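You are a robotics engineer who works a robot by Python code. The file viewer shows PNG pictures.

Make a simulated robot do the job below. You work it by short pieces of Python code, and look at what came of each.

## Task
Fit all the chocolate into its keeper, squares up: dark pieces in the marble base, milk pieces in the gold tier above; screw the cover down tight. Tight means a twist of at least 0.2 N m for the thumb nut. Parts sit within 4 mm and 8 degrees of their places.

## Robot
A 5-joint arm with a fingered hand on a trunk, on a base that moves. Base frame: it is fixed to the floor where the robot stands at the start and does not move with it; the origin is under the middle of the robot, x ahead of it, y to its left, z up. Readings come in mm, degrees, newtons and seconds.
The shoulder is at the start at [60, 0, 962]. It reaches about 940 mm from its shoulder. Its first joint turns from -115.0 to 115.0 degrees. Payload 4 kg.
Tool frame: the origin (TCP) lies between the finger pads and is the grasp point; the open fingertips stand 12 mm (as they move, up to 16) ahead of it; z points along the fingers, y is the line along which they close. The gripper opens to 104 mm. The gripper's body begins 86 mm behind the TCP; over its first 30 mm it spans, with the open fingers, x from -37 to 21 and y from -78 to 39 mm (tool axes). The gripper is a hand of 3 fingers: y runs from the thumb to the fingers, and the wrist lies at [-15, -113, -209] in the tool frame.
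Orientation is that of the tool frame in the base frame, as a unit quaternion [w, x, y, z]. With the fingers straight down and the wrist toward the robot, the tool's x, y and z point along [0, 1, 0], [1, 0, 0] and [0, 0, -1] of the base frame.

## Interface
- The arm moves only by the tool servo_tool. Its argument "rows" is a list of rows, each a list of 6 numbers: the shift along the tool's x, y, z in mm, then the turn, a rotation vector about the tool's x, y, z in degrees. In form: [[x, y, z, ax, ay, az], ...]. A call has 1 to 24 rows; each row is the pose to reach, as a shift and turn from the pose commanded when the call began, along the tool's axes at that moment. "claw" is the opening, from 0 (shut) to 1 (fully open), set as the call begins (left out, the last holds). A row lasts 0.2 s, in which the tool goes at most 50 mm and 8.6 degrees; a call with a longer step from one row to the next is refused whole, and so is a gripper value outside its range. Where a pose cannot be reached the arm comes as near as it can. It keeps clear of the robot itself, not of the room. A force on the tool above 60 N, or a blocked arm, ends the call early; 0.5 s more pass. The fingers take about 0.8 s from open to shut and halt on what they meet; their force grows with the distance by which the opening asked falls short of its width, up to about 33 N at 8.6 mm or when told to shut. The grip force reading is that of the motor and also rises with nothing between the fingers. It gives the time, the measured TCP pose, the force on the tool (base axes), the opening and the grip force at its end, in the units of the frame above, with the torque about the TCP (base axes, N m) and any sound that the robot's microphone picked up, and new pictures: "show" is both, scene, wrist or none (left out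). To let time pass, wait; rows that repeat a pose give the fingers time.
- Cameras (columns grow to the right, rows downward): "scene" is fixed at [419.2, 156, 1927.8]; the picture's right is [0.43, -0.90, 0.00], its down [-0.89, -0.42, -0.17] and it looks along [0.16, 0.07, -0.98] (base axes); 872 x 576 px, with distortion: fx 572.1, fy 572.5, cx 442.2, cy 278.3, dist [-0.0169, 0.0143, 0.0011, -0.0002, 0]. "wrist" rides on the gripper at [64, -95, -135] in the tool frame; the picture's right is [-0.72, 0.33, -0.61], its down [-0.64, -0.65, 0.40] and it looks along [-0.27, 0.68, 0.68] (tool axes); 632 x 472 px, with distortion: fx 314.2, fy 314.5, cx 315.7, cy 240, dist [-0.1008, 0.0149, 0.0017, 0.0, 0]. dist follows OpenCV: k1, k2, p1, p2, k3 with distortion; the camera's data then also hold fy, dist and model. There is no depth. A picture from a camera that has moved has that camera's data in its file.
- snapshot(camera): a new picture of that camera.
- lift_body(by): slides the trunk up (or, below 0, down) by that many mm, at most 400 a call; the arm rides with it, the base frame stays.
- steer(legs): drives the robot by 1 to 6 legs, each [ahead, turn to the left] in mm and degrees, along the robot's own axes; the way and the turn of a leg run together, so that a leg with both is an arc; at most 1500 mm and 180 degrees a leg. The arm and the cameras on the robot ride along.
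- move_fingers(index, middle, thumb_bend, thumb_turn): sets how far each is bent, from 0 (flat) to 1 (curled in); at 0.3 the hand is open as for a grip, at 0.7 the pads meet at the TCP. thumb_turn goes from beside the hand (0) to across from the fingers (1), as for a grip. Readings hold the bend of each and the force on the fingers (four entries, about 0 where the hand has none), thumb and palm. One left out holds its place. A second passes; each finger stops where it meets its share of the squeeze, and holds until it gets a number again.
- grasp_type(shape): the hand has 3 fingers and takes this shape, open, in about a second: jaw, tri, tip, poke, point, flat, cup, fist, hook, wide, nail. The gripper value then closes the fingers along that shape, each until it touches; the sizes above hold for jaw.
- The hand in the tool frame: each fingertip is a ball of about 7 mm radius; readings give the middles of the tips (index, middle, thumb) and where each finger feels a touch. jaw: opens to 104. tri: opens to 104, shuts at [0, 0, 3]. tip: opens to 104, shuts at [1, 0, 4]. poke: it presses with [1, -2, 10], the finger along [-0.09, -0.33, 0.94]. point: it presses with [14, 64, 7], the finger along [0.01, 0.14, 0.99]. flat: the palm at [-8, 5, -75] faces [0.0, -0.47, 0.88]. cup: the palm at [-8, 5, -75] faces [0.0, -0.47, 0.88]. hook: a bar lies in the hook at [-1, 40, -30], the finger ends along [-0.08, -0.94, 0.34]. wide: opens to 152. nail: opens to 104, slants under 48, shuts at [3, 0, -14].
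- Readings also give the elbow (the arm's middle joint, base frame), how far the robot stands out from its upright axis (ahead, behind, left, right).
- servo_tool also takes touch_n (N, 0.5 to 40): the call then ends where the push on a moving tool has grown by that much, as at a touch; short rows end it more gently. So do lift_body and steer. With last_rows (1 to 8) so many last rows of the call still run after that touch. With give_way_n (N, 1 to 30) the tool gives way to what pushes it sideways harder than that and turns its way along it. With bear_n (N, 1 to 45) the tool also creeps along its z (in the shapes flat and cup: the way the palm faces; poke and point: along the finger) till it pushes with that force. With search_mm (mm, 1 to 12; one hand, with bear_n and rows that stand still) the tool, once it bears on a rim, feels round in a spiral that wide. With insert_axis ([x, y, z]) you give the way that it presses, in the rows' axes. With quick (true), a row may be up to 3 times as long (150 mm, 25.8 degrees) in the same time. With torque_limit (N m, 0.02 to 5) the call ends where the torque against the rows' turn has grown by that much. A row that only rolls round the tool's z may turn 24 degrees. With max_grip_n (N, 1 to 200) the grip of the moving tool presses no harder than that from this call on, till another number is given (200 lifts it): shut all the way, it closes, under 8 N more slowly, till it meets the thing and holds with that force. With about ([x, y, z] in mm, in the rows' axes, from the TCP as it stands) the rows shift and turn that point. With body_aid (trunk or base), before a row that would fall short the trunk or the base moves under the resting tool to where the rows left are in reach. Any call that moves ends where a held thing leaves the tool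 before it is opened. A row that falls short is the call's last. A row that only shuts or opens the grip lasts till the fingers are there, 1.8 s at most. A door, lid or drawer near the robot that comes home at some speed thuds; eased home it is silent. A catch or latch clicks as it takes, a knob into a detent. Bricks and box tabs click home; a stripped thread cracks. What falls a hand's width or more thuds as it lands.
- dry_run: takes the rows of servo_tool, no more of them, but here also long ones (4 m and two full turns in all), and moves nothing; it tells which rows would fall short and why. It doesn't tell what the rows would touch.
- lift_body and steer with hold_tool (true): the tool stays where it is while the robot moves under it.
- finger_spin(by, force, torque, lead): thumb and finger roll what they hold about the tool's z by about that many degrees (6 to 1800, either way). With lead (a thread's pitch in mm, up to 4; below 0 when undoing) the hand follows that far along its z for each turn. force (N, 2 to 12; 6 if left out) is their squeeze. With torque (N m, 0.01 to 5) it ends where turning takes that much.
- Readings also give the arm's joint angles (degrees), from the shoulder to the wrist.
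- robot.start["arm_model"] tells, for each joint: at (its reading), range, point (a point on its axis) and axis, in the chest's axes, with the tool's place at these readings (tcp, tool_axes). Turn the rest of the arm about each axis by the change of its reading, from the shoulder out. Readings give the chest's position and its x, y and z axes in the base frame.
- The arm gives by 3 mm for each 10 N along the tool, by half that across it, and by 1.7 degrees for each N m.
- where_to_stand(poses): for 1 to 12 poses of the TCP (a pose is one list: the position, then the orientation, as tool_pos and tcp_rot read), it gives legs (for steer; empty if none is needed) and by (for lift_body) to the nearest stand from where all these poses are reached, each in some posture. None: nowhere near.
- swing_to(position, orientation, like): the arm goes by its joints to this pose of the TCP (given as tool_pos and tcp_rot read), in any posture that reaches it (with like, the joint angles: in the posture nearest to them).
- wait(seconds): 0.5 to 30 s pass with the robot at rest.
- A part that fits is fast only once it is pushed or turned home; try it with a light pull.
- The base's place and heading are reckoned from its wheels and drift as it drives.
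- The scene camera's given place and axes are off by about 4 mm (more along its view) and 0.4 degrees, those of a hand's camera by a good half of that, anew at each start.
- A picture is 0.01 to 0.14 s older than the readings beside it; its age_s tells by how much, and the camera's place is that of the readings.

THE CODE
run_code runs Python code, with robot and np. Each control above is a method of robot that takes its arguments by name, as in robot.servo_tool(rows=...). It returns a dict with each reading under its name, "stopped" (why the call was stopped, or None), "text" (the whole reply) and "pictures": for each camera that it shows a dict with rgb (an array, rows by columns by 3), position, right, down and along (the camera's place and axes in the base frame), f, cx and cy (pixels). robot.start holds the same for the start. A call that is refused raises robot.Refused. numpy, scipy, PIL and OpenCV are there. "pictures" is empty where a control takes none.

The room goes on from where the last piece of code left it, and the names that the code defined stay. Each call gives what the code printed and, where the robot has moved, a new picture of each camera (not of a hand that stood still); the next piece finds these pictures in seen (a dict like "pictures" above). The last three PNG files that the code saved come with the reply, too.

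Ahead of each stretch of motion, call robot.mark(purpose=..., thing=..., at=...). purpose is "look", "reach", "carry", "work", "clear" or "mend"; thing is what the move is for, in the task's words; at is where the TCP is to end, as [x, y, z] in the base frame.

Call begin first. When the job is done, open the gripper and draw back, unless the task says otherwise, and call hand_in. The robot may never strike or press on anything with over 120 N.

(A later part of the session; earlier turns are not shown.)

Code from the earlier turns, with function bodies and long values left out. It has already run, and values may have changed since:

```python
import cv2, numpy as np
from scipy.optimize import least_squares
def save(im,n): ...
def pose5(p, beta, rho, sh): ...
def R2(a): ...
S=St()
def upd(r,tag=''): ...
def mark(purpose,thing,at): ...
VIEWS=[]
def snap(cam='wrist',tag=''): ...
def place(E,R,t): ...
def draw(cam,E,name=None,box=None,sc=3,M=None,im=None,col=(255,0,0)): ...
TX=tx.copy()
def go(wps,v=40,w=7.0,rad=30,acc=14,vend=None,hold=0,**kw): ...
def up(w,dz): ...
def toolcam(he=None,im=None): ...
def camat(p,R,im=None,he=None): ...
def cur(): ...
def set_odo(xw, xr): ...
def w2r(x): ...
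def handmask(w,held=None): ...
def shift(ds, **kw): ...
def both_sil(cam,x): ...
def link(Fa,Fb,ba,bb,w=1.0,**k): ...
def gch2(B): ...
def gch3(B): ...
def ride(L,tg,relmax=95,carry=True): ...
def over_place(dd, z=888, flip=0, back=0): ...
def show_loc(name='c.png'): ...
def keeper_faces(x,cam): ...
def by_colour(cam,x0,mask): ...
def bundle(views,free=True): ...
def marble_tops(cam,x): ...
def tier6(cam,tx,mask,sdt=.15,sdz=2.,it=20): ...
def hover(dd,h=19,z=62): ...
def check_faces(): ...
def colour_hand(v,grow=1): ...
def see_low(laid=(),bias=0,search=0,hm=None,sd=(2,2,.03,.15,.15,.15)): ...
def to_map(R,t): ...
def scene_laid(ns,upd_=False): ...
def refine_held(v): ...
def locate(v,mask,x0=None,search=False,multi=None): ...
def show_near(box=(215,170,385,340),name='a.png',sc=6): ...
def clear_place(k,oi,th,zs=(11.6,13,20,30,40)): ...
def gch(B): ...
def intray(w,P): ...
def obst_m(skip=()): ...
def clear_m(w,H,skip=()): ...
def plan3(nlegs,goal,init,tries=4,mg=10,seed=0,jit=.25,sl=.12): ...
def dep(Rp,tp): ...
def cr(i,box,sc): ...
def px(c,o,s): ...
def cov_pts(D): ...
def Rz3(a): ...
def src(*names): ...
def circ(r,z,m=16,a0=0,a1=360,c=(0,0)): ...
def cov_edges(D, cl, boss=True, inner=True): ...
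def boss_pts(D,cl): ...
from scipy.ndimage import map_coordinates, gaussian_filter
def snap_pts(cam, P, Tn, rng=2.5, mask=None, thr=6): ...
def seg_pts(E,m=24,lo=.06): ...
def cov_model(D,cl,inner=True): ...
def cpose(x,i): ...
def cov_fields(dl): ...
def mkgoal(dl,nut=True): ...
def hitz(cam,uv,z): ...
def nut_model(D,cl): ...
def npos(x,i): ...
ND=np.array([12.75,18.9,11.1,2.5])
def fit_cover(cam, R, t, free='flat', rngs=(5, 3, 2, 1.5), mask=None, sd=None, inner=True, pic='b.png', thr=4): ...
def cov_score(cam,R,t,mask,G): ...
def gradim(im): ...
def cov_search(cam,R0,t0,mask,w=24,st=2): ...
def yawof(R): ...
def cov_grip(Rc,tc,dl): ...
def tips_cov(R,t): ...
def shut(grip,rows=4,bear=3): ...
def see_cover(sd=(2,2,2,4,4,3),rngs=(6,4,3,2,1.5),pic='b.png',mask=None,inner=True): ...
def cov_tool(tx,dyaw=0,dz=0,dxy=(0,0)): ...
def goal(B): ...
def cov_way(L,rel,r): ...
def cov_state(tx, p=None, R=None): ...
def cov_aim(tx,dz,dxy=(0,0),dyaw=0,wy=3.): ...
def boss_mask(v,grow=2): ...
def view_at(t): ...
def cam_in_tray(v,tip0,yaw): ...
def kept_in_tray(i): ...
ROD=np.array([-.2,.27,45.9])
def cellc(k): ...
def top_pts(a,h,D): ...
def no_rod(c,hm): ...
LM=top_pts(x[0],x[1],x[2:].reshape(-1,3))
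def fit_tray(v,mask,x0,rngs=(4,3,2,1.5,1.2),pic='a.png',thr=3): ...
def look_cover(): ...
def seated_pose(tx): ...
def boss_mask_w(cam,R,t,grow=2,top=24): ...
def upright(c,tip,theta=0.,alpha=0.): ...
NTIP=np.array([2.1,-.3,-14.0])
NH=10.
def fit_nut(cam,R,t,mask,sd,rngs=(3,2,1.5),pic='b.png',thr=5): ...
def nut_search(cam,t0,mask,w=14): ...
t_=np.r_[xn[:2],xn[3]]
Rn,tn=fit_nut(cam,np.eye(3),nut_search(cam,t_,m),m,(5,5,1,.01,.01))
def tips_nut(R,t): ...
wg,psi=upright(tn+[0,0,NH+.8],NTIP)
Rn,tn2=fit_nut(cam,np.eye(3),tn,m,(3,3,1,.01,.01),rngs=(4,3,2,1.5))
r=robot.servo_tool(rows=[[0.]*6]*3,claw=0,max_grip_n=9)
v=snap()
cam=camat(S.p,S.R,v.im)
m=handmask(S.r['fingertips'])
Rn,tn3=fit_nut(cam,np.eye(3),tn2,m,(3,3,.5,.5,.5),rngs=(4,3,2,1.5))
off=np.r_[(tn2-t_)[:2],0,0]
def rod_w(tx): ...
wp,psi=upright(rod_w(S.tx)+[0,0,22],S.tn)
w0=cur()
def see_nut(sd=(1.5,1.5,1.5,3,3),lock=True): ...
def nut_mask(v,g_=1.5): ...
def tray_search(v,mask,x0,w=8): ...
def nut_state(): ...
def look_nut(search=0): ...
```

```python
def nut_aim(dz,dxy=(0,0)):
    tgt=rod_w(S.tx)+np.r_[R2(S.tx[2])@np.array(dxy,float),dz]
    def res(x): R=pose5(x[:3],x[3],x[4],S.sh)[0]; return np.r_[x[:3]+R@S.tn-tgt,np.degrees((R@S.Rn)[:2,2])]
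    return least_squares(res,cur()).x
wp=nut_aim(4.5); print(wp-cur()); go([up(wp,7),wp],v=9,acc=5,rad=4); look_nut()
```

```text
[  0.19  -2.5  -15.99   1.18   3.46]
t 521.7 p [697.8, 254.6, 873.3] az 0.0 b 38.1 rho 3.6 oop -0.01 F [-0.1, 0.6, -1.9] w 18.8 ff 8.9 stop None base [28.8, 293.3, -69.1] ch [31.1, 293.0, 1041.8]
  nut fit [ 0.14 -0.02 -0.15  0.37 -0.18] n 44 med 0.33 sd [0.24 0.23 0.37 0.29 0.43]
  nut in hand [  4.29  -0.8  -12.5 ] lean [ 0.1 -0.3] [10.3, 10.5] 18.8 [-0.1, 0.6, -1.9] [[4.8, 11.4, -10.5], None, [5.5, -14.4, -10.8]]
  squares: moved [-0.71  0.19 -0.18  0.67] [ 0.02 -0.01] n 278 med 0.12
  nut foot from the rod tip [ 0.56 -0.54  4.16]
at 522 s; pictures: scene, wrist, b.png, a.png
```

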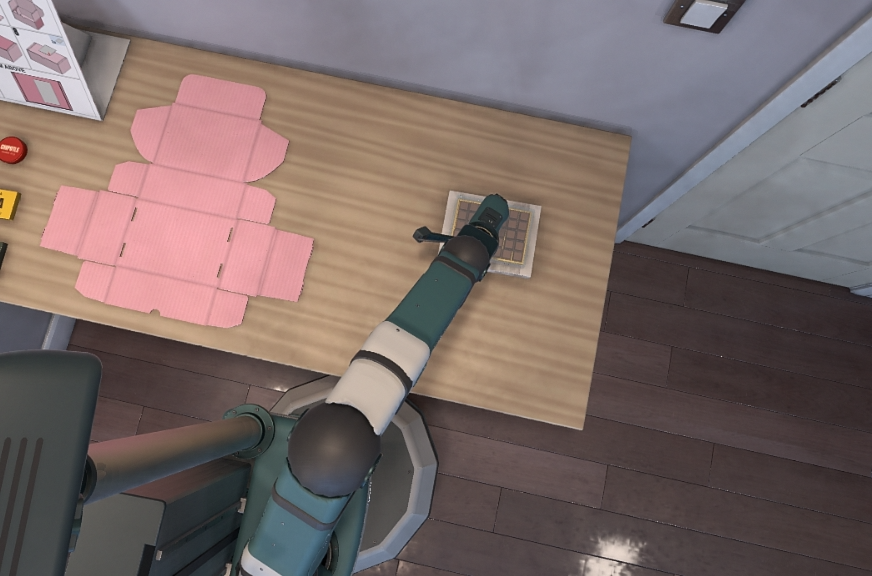

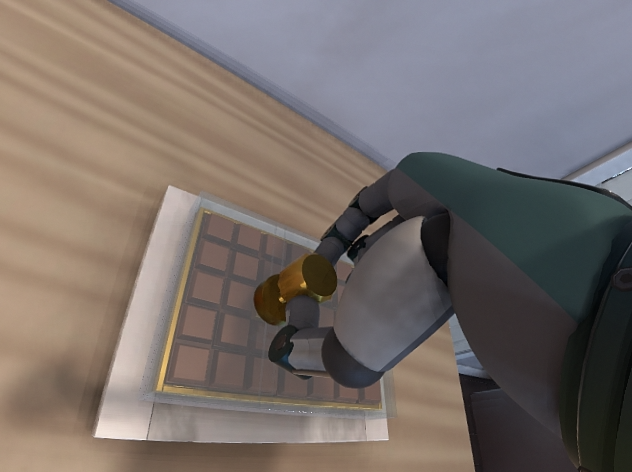

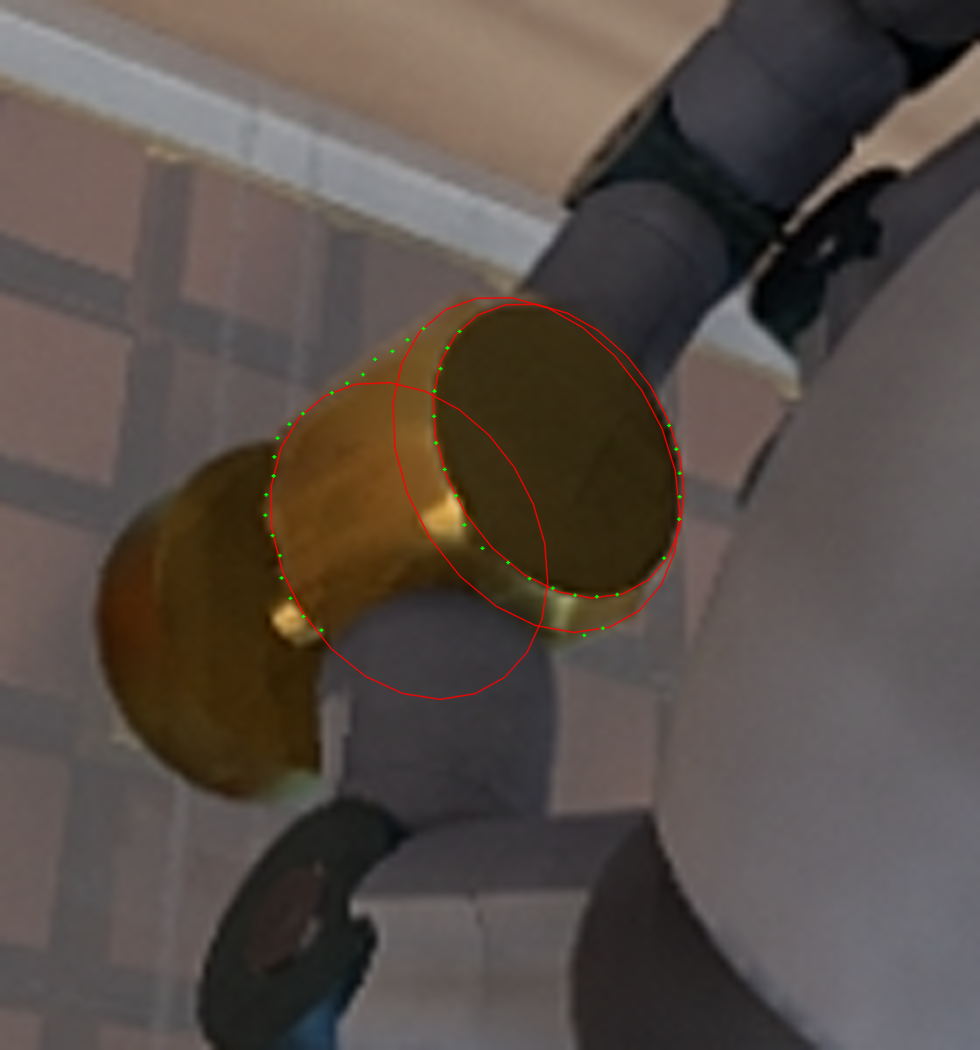

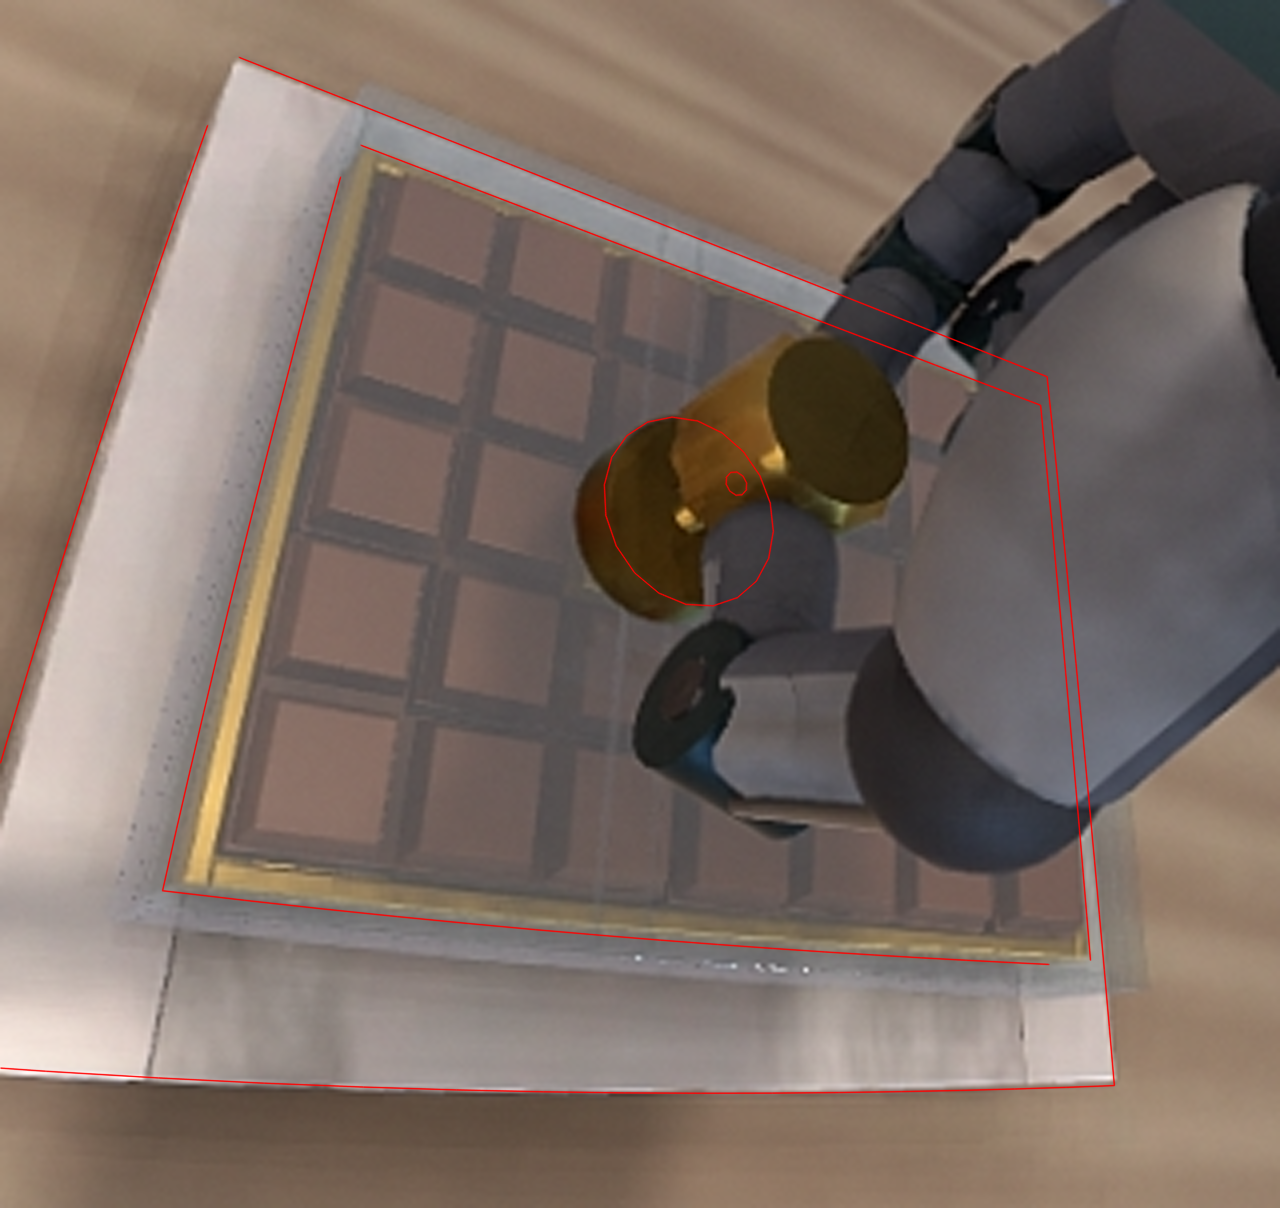

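```python
shift([[-.25,.2,-1.5],[-.3,.25,-3]]+[[-.3,.25,-z] for z in np.arange(4.2,16.3,1.1)],touch_n=2.0); print(S.r['torque'],S.r.get('sound'))
look_nut()
```

```text
shifted [-0.7, -0.5, 0.7] [9.1, 10.0] stopped in row 12: the force o t 524.7
[0.03, 0.03, -0.02] None
  nut fit [-0.08 -0.09  0.1  -0.53 -0.61] n 42 med 0.19 sd [0.24 0.24 0.41 0.31 0.41]
  nut in hand [  4.18  -0.84 -12.61] lean [-0.6 -0. ] [9.1, 10.0] 18.4 [-0.7, -0.5, 0.7] [[4.3, 12.0, -10.5], None, [4.1, -14.2, -10.8]]
  squares: moved [-0.15 -1.13  0.07 -2.01] [ 0.04 -0.01] n 267 med 0.16
  nut foot from the rod tip [ 0.17 -0.32 -6.92]
at 525 s; pictures: scene, wrist, b.png, a.png
```

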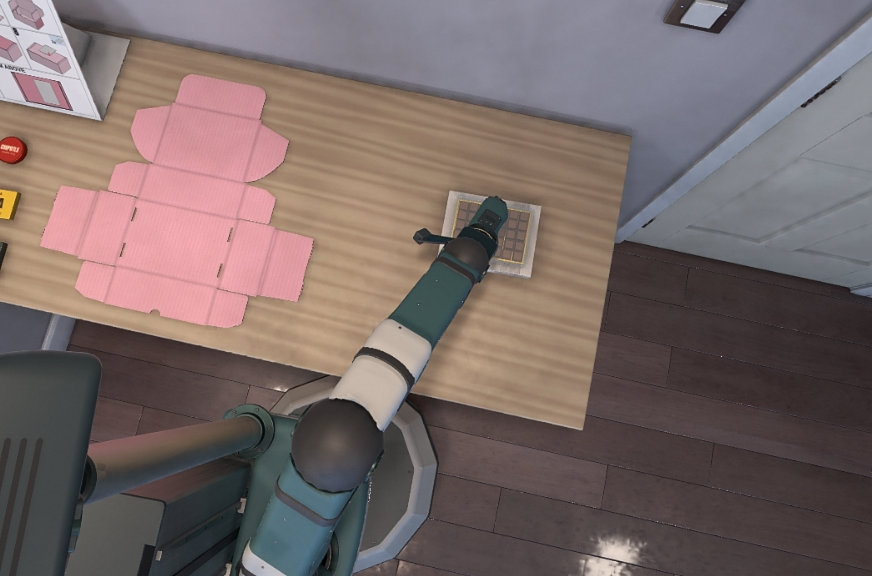

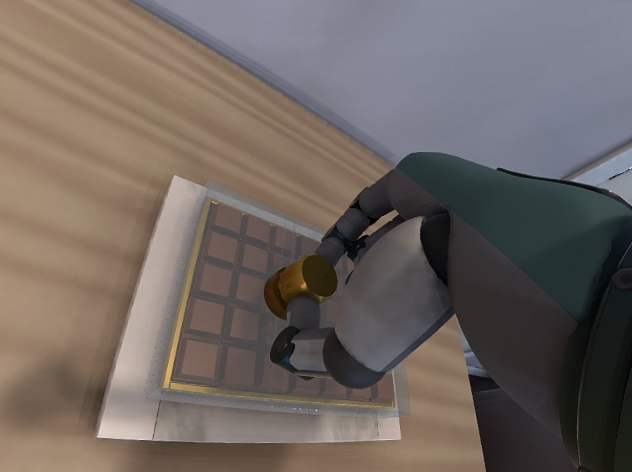

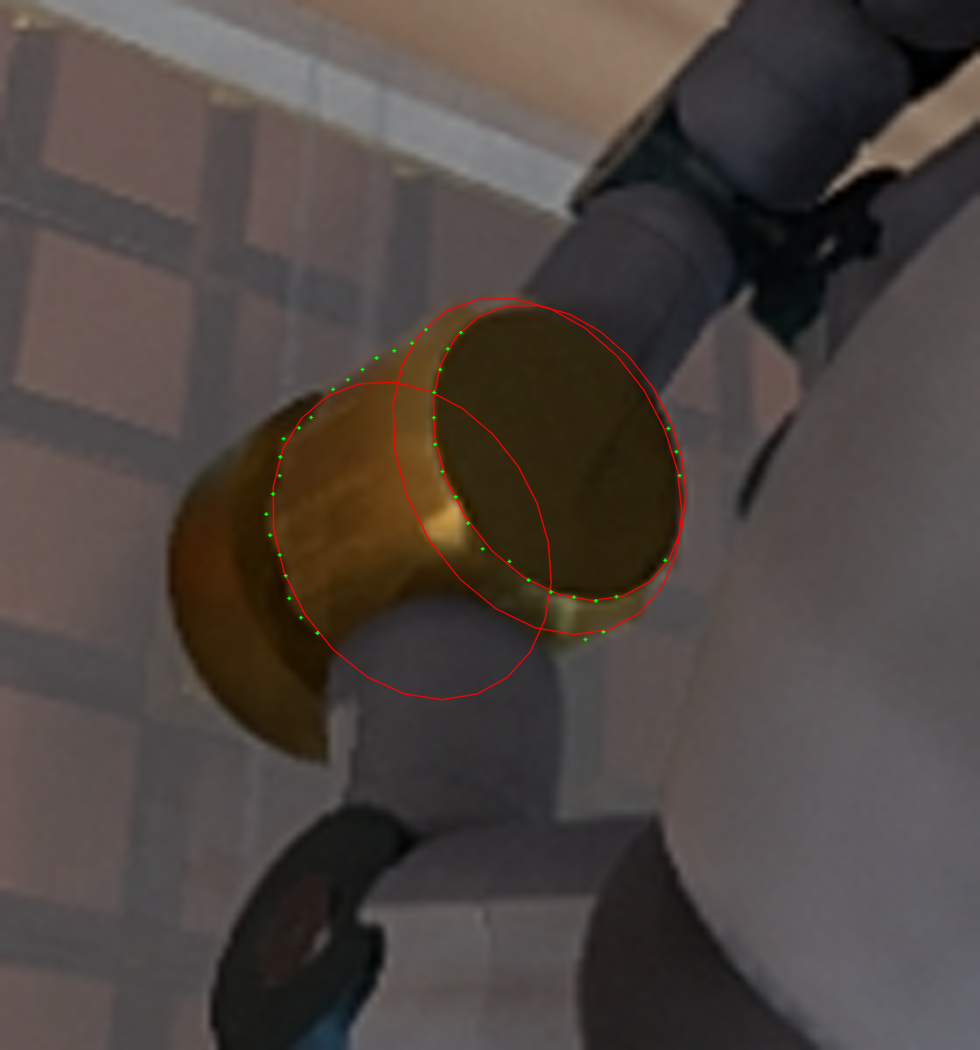

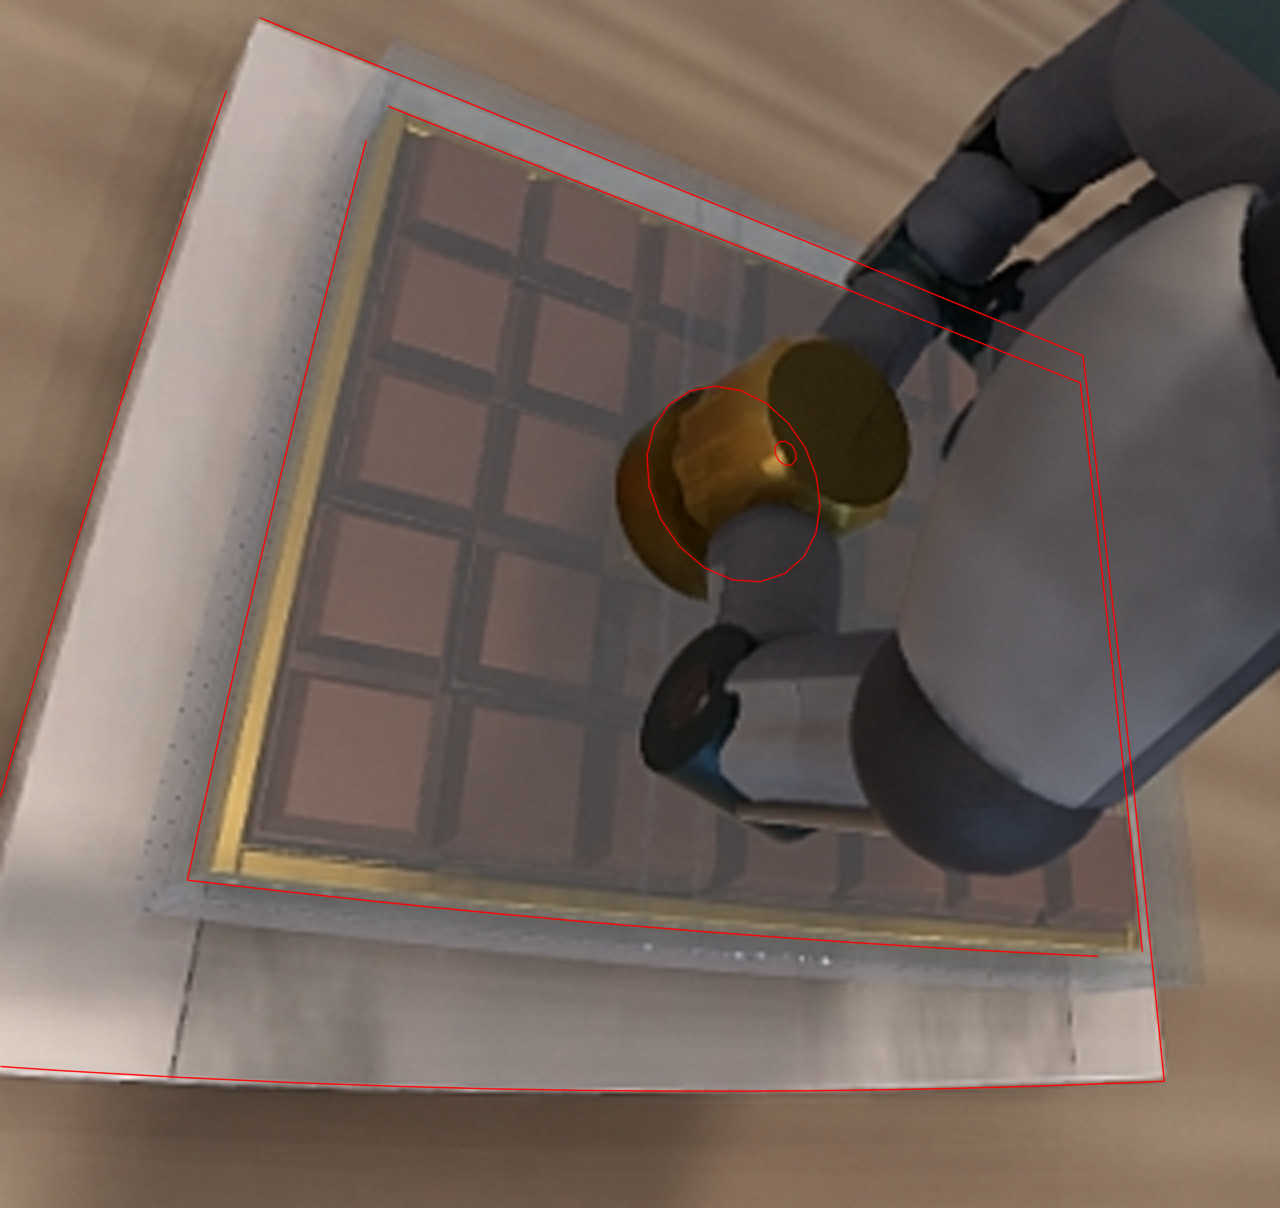

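```python
mark('work','thumb nut',up(cur(),-4.8))
pa=S.p.copy(); r=robot.finger_spin(by=180,force=6,lead=2); print(r['text']); upd(r,'spin'); print(S.p-pa)
def nut_on(z0=None,pic='b.png'):
    v=snap(); S.v=v; cam=camat(S.p,S.R,v.im); hm=handmask(S.r['fingertips']); m=hm&boss_mask_w(cam,*seated_pose(S.tx),grow=2,top=24)
    mm=np.ones(v.im.shape[:2],np.uint8); P=np.array([e[0] for e in place(circ(15,-12,24)+circ(15,14,24),np.eye(3),rod_w(S.tx))]); cv2.fillConvexPoly(mm,cv2.convexHull(cam.proj(P).round().astype(np.int32)),0)
    S.tx=fit_tray(v,m&(mm>0),S.tx,rngs=(3,2,1.5,1.2),pic=None); set_odo(TX,S.tx); z0=S.gap if z0 is None else z0; base=rod_w(S.tx)-[0,0,11.7]; out=[]
    import io,contextlib
    G=gaussian_filter(np.minimum(np.sqrt(sum(gaussian_filter(cam.im[...,k].astype(float),.8,order=o)**2 for k in range(3) for o in ((0,1),(1,0)))),14),.5); P,_=nut_model(ND,cam.t-base); sc_=[]
    for z in np.arange(-1,8,.25):
        p=cam.proj(P+base+[0,0,z]); pi=p.round().astype(int); k=hm[pi[:,1],pi[:,0]]; sc_.append((map_coordinates(G,[p[k,1],p[k,0]],order=1).mean(),z))
    R,t=fit_nut(cam,np.eye(3),base+[0,0,max(sc_)[1]],hm,(.15,.15,5,.3,.3),rngs=(2,1.5),pic=pic); S.gap=t[2]-base[2]; S.nutw=t
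    print('  gap %.2f'%S.gap,'nut axis in hand',(S.R.T@(t+[0,0,NH]-S.p)).round(1))
nut_on(4.8)
```

```text
time_s: 539.4
tool_pos: [698.6, 254.4, 861.8]
tcp_rot: [-0.006, 0.724, 0.69, 0.02]
force: [-0.8, 0.3, 0.1]
torque: [0.0, 0.0, -0.01]
width: 26.0
finger_force: 0.1
shape: nail
bend: [0.71, 0.95, 0.5, 1.0]
finger forces: [0.0, 0.1, 0.1, 0.1, 0.1, 0.0]
fingertips: [[7.7, 19.7, -12.9], [-8.1, -2.8, -50.9], [-4.5, -20.2, -15.5]]
joint angles: [-69.3, 38.9, 0.0, 94.1, 0.0, 8.8, 3.5]
elbow: [295.0, 236.0, 1282.5]
trunk travel left (down, up): [-555.0, 435.0]
robot x, y, heading: [28.8, 293.3, -69.1]
stands out: [312.0, 286.0, 673.0, 326.0]
chest position: [31.0, 293.0, 1041.8]
chest axes: [[0.3534, -0.9355, 0.0], [0.9355, 0.3534, -0.0003], [0.0002, 0.0001, 1.0]]
stops so far: 1
fingers rolled: 178.0
strokes: 7
[1.5 0.7 1.7]
  squares: moved [-2.13 -0.82 -0.69  1.46] [0.01 1.75] n 191 med 0.28
  nut fit [ 0.02  0.23  0.11 -0.02  0.04] n 23 med 0.70 sd [0.08 0.13 0.19 0.15 0.15]
  gap 7.86 nut axis in hand [  3.1  -4.3 -15.6]
at 539 s; pictures: scene, wrist, b.png
```

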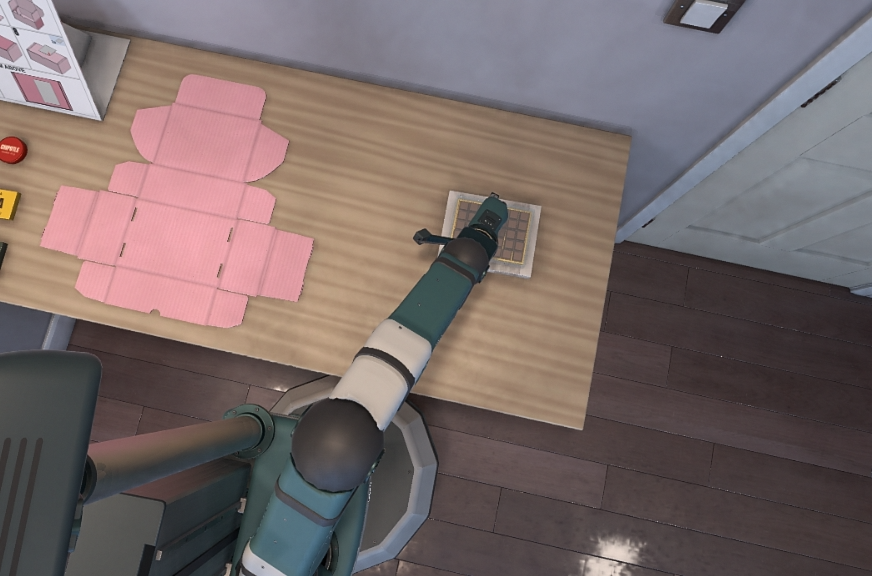

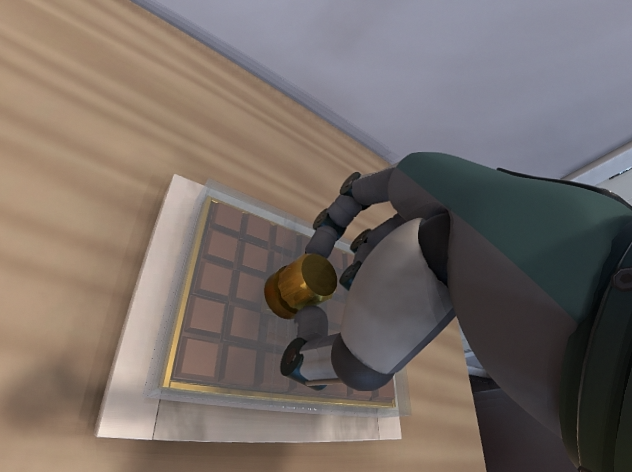

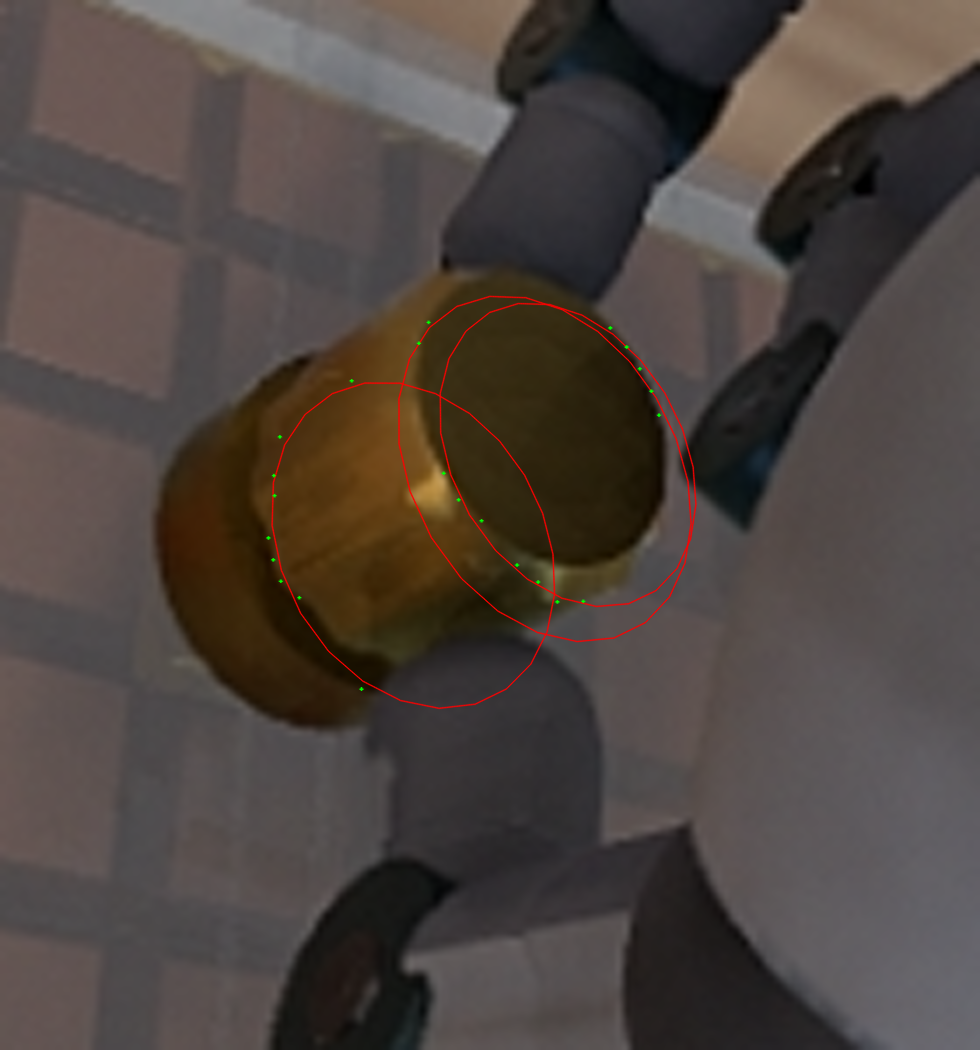

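```python
def nut_on(v=None,x0=None,pic='b.png',search=4):
    v=v or snap(); S.v=v; cam=camat(v.p,v.Rt,v.im); hm=handmask(v.rd['fingertips']); x0=S.txg if x0 is None else x0
    mm=np.ones(v.im.shape[:2],np.uint8); P=np.array([e[0] for e in place(circ(17,-24,24)+circ(17,14,24),np.eye(3),rod_w(x0))]); cv2.fillConvexPoly(mm,cv2.convexHull(cam.proj(P).round().astype(np.int32)),0); mm=(mm>0)&hm
    tx=fit_tray(v,mm,tray_search(v,mm,x0,search),rngs=(2.5,2,1.5,1.2),pic=None); base=rod_w(tx)-[0,0,11.7]
    G=gaussian_filter(np.minimum(np.sqrt(sum(gaussian_filter(cam.im[...,k].astype(float),.8,order=o)**2 for k in range(3) for o in ((0,1),(1,0)))),14),.5); P,_=nut_model(ND,cam.t-base); sc_=[]
    for z in np.arange(-1,8,.25):
        p=cam.proj(P+base+[0,0,z]); pi=p.round().astype(int); k=hm[pi[:,1],pi[:,0]]; sc_.append((map_coordinates(G,[p[k,1],p[k,0]],order=1).mean(),z))
    R,t=fit_nut(cam,np.eye(3),base+[0,0,max(sc_)[1]],hm,(.15,.15,5,1.5,1.5),rngs=(2,1.5),pic=pic); S.gap=t[2]-base[2]; S.nutw=t; S.tx=S.txg=tx; set_odo(TX,tx)
    print('  gap %.2f'%S.gap,'nut axis in hand',(v.Rt.T@(t+[0,0,NH]-v.p)).round(1))
wv=[v for v in VIEWS if v.kind=='wrist']; vb=view_at(524.7); va=wv[-1]
S.txg=np.r_[S.tx[:4]+[2.1,.8,.69,-1.46],TX[4:]]
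nut_on(vb,pic=None); nut_on(va)
save(np.hstack([cv2.resize(u.im[235:335,250:360],None,fx=7,fy=7,interpolation=cv2.INTER_CUBIC) for u in (vb,va)]),'a.png')
```

```text
search [ 8.5 -0.  -0.   0. ]
  squares: moved [ 0.03  0.02 -0.   -0.  ] [ 0.04 -0.01] n 259 med 0.15
  nut fit [-0.03 -0.11  0.08  0.02 -0.66] n 42 med 0.21 sd [0.08 0.07 0.15 0.27 0.37]
  gap 5.08 nut axis in hand [  4.3  -0.9 -12.9]
  search [7.06 3.2  0.8  0.  ]
  squares: moved [-1.61  0.21  0.04  2.61] [0.   0.01] n 253 med 0.17
  nut fit [-0.03  0.01  0.2  -0.21 -0.98] n 49 med 0.18 sd [0.07 0.05 0.12 0.28 0.29]
  gap 4.45 nut axis in hand [  4.7  -0.8 -13.2]
at 539 s; pictures: b.png, a.png
```

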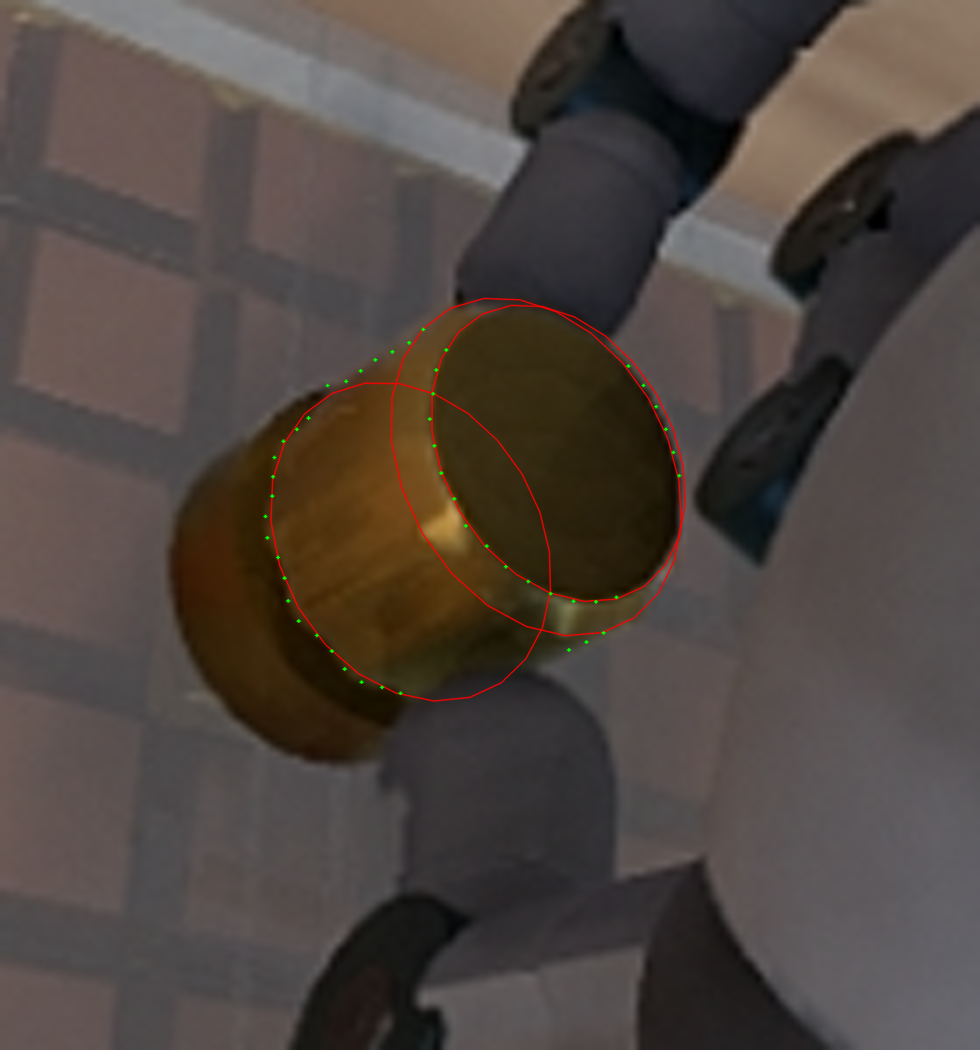

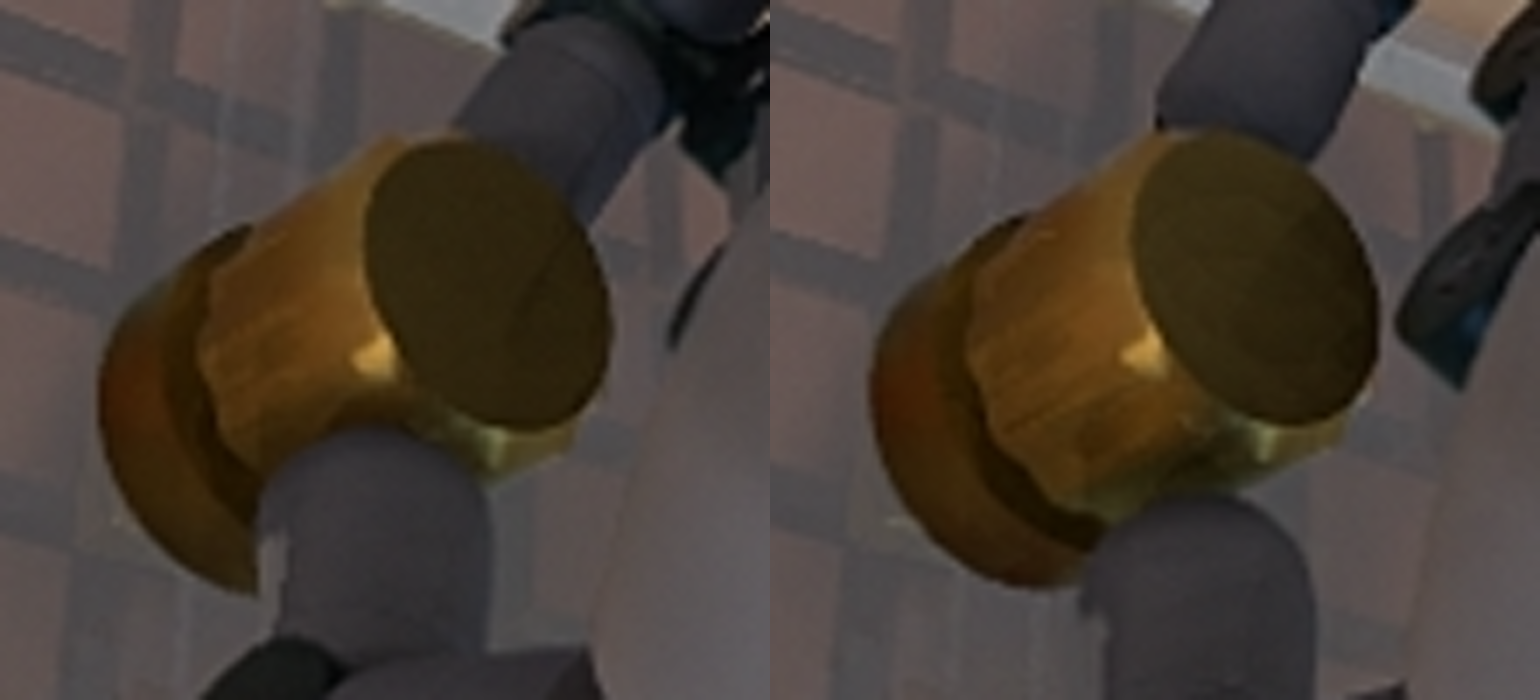

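```python
src('nut_on','upd','snap','drop','mark')
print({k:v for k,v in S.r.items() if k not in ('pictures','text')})
```

```text
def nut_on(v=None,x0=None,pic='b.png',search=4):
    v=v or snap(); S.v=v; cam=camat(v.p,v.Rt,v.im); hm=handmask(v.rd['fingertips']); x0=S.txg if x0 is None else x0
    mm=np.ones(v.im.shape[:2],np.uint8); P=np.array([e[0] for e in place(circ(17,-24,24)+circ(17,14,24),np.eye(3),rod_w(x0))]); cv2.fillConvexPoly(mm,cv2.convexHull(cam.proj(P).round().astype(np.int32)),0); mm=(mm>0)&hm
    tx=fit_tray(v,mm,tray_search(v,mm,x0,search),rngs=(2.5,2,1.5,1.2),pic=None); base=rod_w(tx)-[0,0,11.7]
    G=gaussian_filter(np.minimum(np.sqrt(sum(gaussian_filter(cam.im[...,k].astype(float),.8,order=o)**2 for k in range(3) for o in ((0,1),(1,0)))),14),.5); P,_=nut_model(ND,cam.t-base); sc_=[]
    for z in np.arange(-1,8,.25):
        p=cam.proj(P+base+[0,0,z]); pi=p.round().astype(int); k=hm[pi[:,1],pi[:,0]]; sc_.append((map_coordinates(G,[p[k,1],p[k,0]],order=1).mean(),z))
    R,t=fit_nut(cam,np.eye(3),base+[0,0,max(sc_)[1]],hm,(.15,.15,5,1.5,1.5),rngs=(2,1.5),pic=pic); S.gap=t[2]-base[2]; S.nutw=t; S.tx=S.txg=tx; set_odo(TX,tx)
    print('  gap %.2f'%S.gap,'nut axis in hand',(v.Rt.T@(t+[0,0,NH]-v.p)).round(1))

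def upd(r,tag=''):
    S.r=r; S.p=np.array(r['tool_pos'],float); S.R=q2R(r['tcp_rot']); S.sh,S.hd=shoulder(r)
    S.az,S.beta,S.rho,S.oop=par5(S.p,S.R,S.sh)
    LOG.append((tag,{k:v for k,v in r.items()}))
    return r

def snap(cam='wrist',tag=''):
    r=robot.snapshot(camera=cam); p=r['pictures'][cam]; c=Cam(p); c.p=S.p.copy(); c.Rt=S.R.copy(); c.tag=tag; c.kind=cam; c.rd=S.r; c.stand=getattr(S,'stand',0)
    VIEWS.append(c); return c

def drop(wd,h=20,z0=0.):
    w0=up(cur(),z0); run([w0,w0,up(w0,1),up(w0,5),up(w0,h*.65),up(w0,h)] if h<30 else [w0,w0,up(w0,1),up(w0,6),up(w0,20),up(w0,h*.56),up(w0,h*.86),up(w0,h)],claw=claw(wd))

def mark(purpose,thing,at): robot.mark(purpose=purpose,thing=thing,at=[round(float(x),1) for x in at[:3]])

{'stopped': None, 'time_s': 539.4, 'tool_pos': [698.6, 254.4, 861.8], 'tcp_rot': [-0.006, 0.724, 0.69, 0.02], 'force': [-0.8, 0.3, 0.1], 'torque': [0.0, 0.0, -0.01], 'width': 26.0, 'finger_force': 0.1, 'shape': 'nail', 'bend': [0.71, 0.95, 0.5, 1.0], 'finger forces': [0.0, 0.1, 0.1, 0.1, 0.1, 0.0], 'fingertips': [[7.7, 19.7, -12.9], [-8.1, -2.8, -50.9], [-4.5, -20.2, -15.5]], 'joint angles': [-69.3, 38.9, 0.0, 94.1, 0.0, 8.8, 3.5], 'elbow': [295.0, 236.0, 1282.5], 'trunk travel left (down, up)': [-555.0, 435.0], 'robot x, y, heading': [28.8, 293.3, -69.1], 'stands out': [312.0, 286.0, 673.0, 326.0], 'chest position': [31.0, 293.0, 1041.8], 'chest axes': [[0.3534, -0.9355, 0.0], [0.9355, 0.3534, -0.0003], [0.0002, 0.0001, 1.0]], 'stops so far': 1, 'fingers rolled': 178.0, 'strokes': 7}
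at 539 s; pictures: none, as the robot has not moved
```

```python
print(S.r['text'][:1200])
nut_on()
```

```text
time_s: 539.4
tool_pos: [698.6, 254.4, 861.8]
tcp_rot: [-0.006, 0.724, 0.69, 0.02]
force: [-0.8, 0.3, 0.1]
torque: [0.0, 0.0, -0.01]
width: 26.0
finger_force: 0.1
shape: nail
bend: [0.71, 0.95, 0.5, 1.0]
finger forces: [0.0, 0.1, 0.1, 0.1, 0.1, 0.0]
fingertips: [[7.7, 19.7, -12.9], [-8.1, -2.8, -50.9], [-4.5, -20.2, -15.5]]
joint angles: [-69.3, 38.9, 0.0, 94.1, 0.0, 8.8, 3.5]
elbow: [295.0, 236.0, 1282.5]
trunk travel left (down, up): [-555.0, 435.0]
robot x, y, heading: [28.8, 293.3, -69.1]
stands out: [312.0, 286.0, 673.0, 326.0]
chest position: [31.0, 293.0, 1041.8]
chest axes: [[0.3534, -0.9355, 0.0], [0.9355, 0.3534, -0.0003], [0.0002, 0.0001, 1.0]]
stops so far: 1
fingers rolled: 178.0
strokes: 7
  search [ 8.91 -0.   -0.    0.  ]
  squares: moved [ 0.03 -0.01 -0.   -0.07] [0.   0.01] n 248 med 0.16
  nut fit [-0.03  0.01  0.22 -0.19 -0.95] n 49 med 0.19 sd [0.07 0.05 0.12 0.27 0.29]
  gap 4.47 nut axis in hand [  4.7  -0.7 -13.1]
at 539 s; pictures: b.png
```

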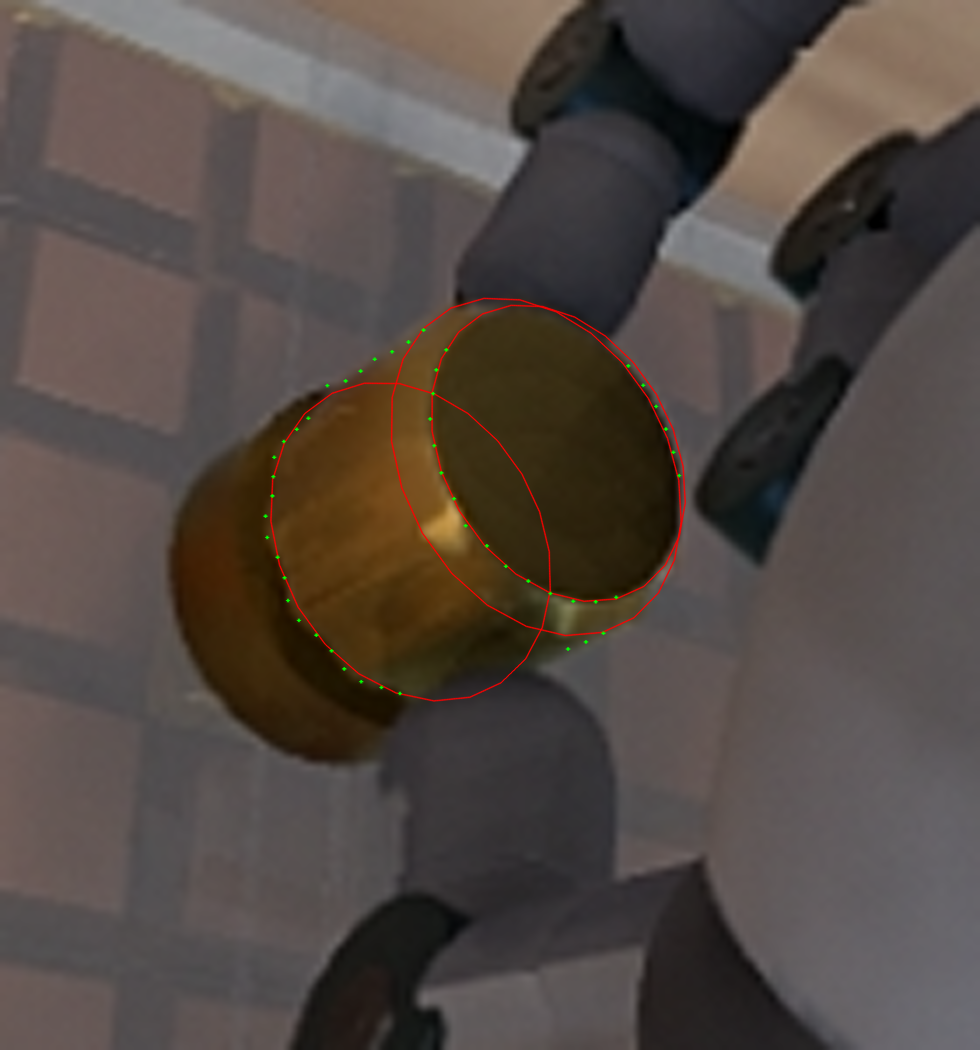

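```python
mark('work','thumb nut',[S.p[0],S.p[1],S.p[2]-2.5])
r=robot.finger_spin(by=720,force=6,lead=1.25); upd(r,'spin'); print(r['text'][:1400])
nut_on()
```

```text
time_s: 591.0
tool_pos: [697.3, 253.9, 858.7]
tcp_rot: [-0.006, 0.724, 0.69, 0.02]
force: [0.4, 0.2, 0.0]
mean force: [-0.24, -0.52, 0.06]
torque: [0.02, 0.03, 0.02]
width: 26.0
finger_force: 0.0
shape: nail
bend: [0.71, 0.95, 0.5, 1.0]
finger forces: [0.0, 0.0, 0.1, 0.1, 0.0, 0.0]
fingertips: [[9.7, 19.7, -12.8], [-8.1, -2.8, -50.9], [-3.4, -19.7, -15.0]]
joint angles: [-69.3, 39.3, 0.0, 94.1, 0.0, 8.5, 3.5]
elbow: [297.3, 236.4, 1282.3]
trunk travel left (down, up): [-555.0, 435.0]
robot x, y, heading: [28.8, 293.3, -69.1]
stands out: [312.0, 286.0, 674.0, 326.0]
chest position: [31.0, 293.0, 1041.8]
chest axes: [[0.3535, -0.9354, 0.0], [0.9354, 0.3535, -0.0003], [0.0002, 0.0001, 1.0]]
stops so far: 1
fingers rolled: 719.0
strokes: 25
  search [ 8.44 -2.4  -0.8  -0.6 ]
  squares: moved [ 0.76  0.16  0.61 -0.53] [0.04 0.03] n 248 med 0.13
  nut fit [-0.03  0.    0.12 -0.19 -1.  ] n 49 med 0.20 sd [0.07 0.06 0.11 0.28 0.28]
  gap 1.62 nut axis in hand [  4.5  -1.1 -12.9]
at 591 s; pictures: scene, wrist, b.png
```

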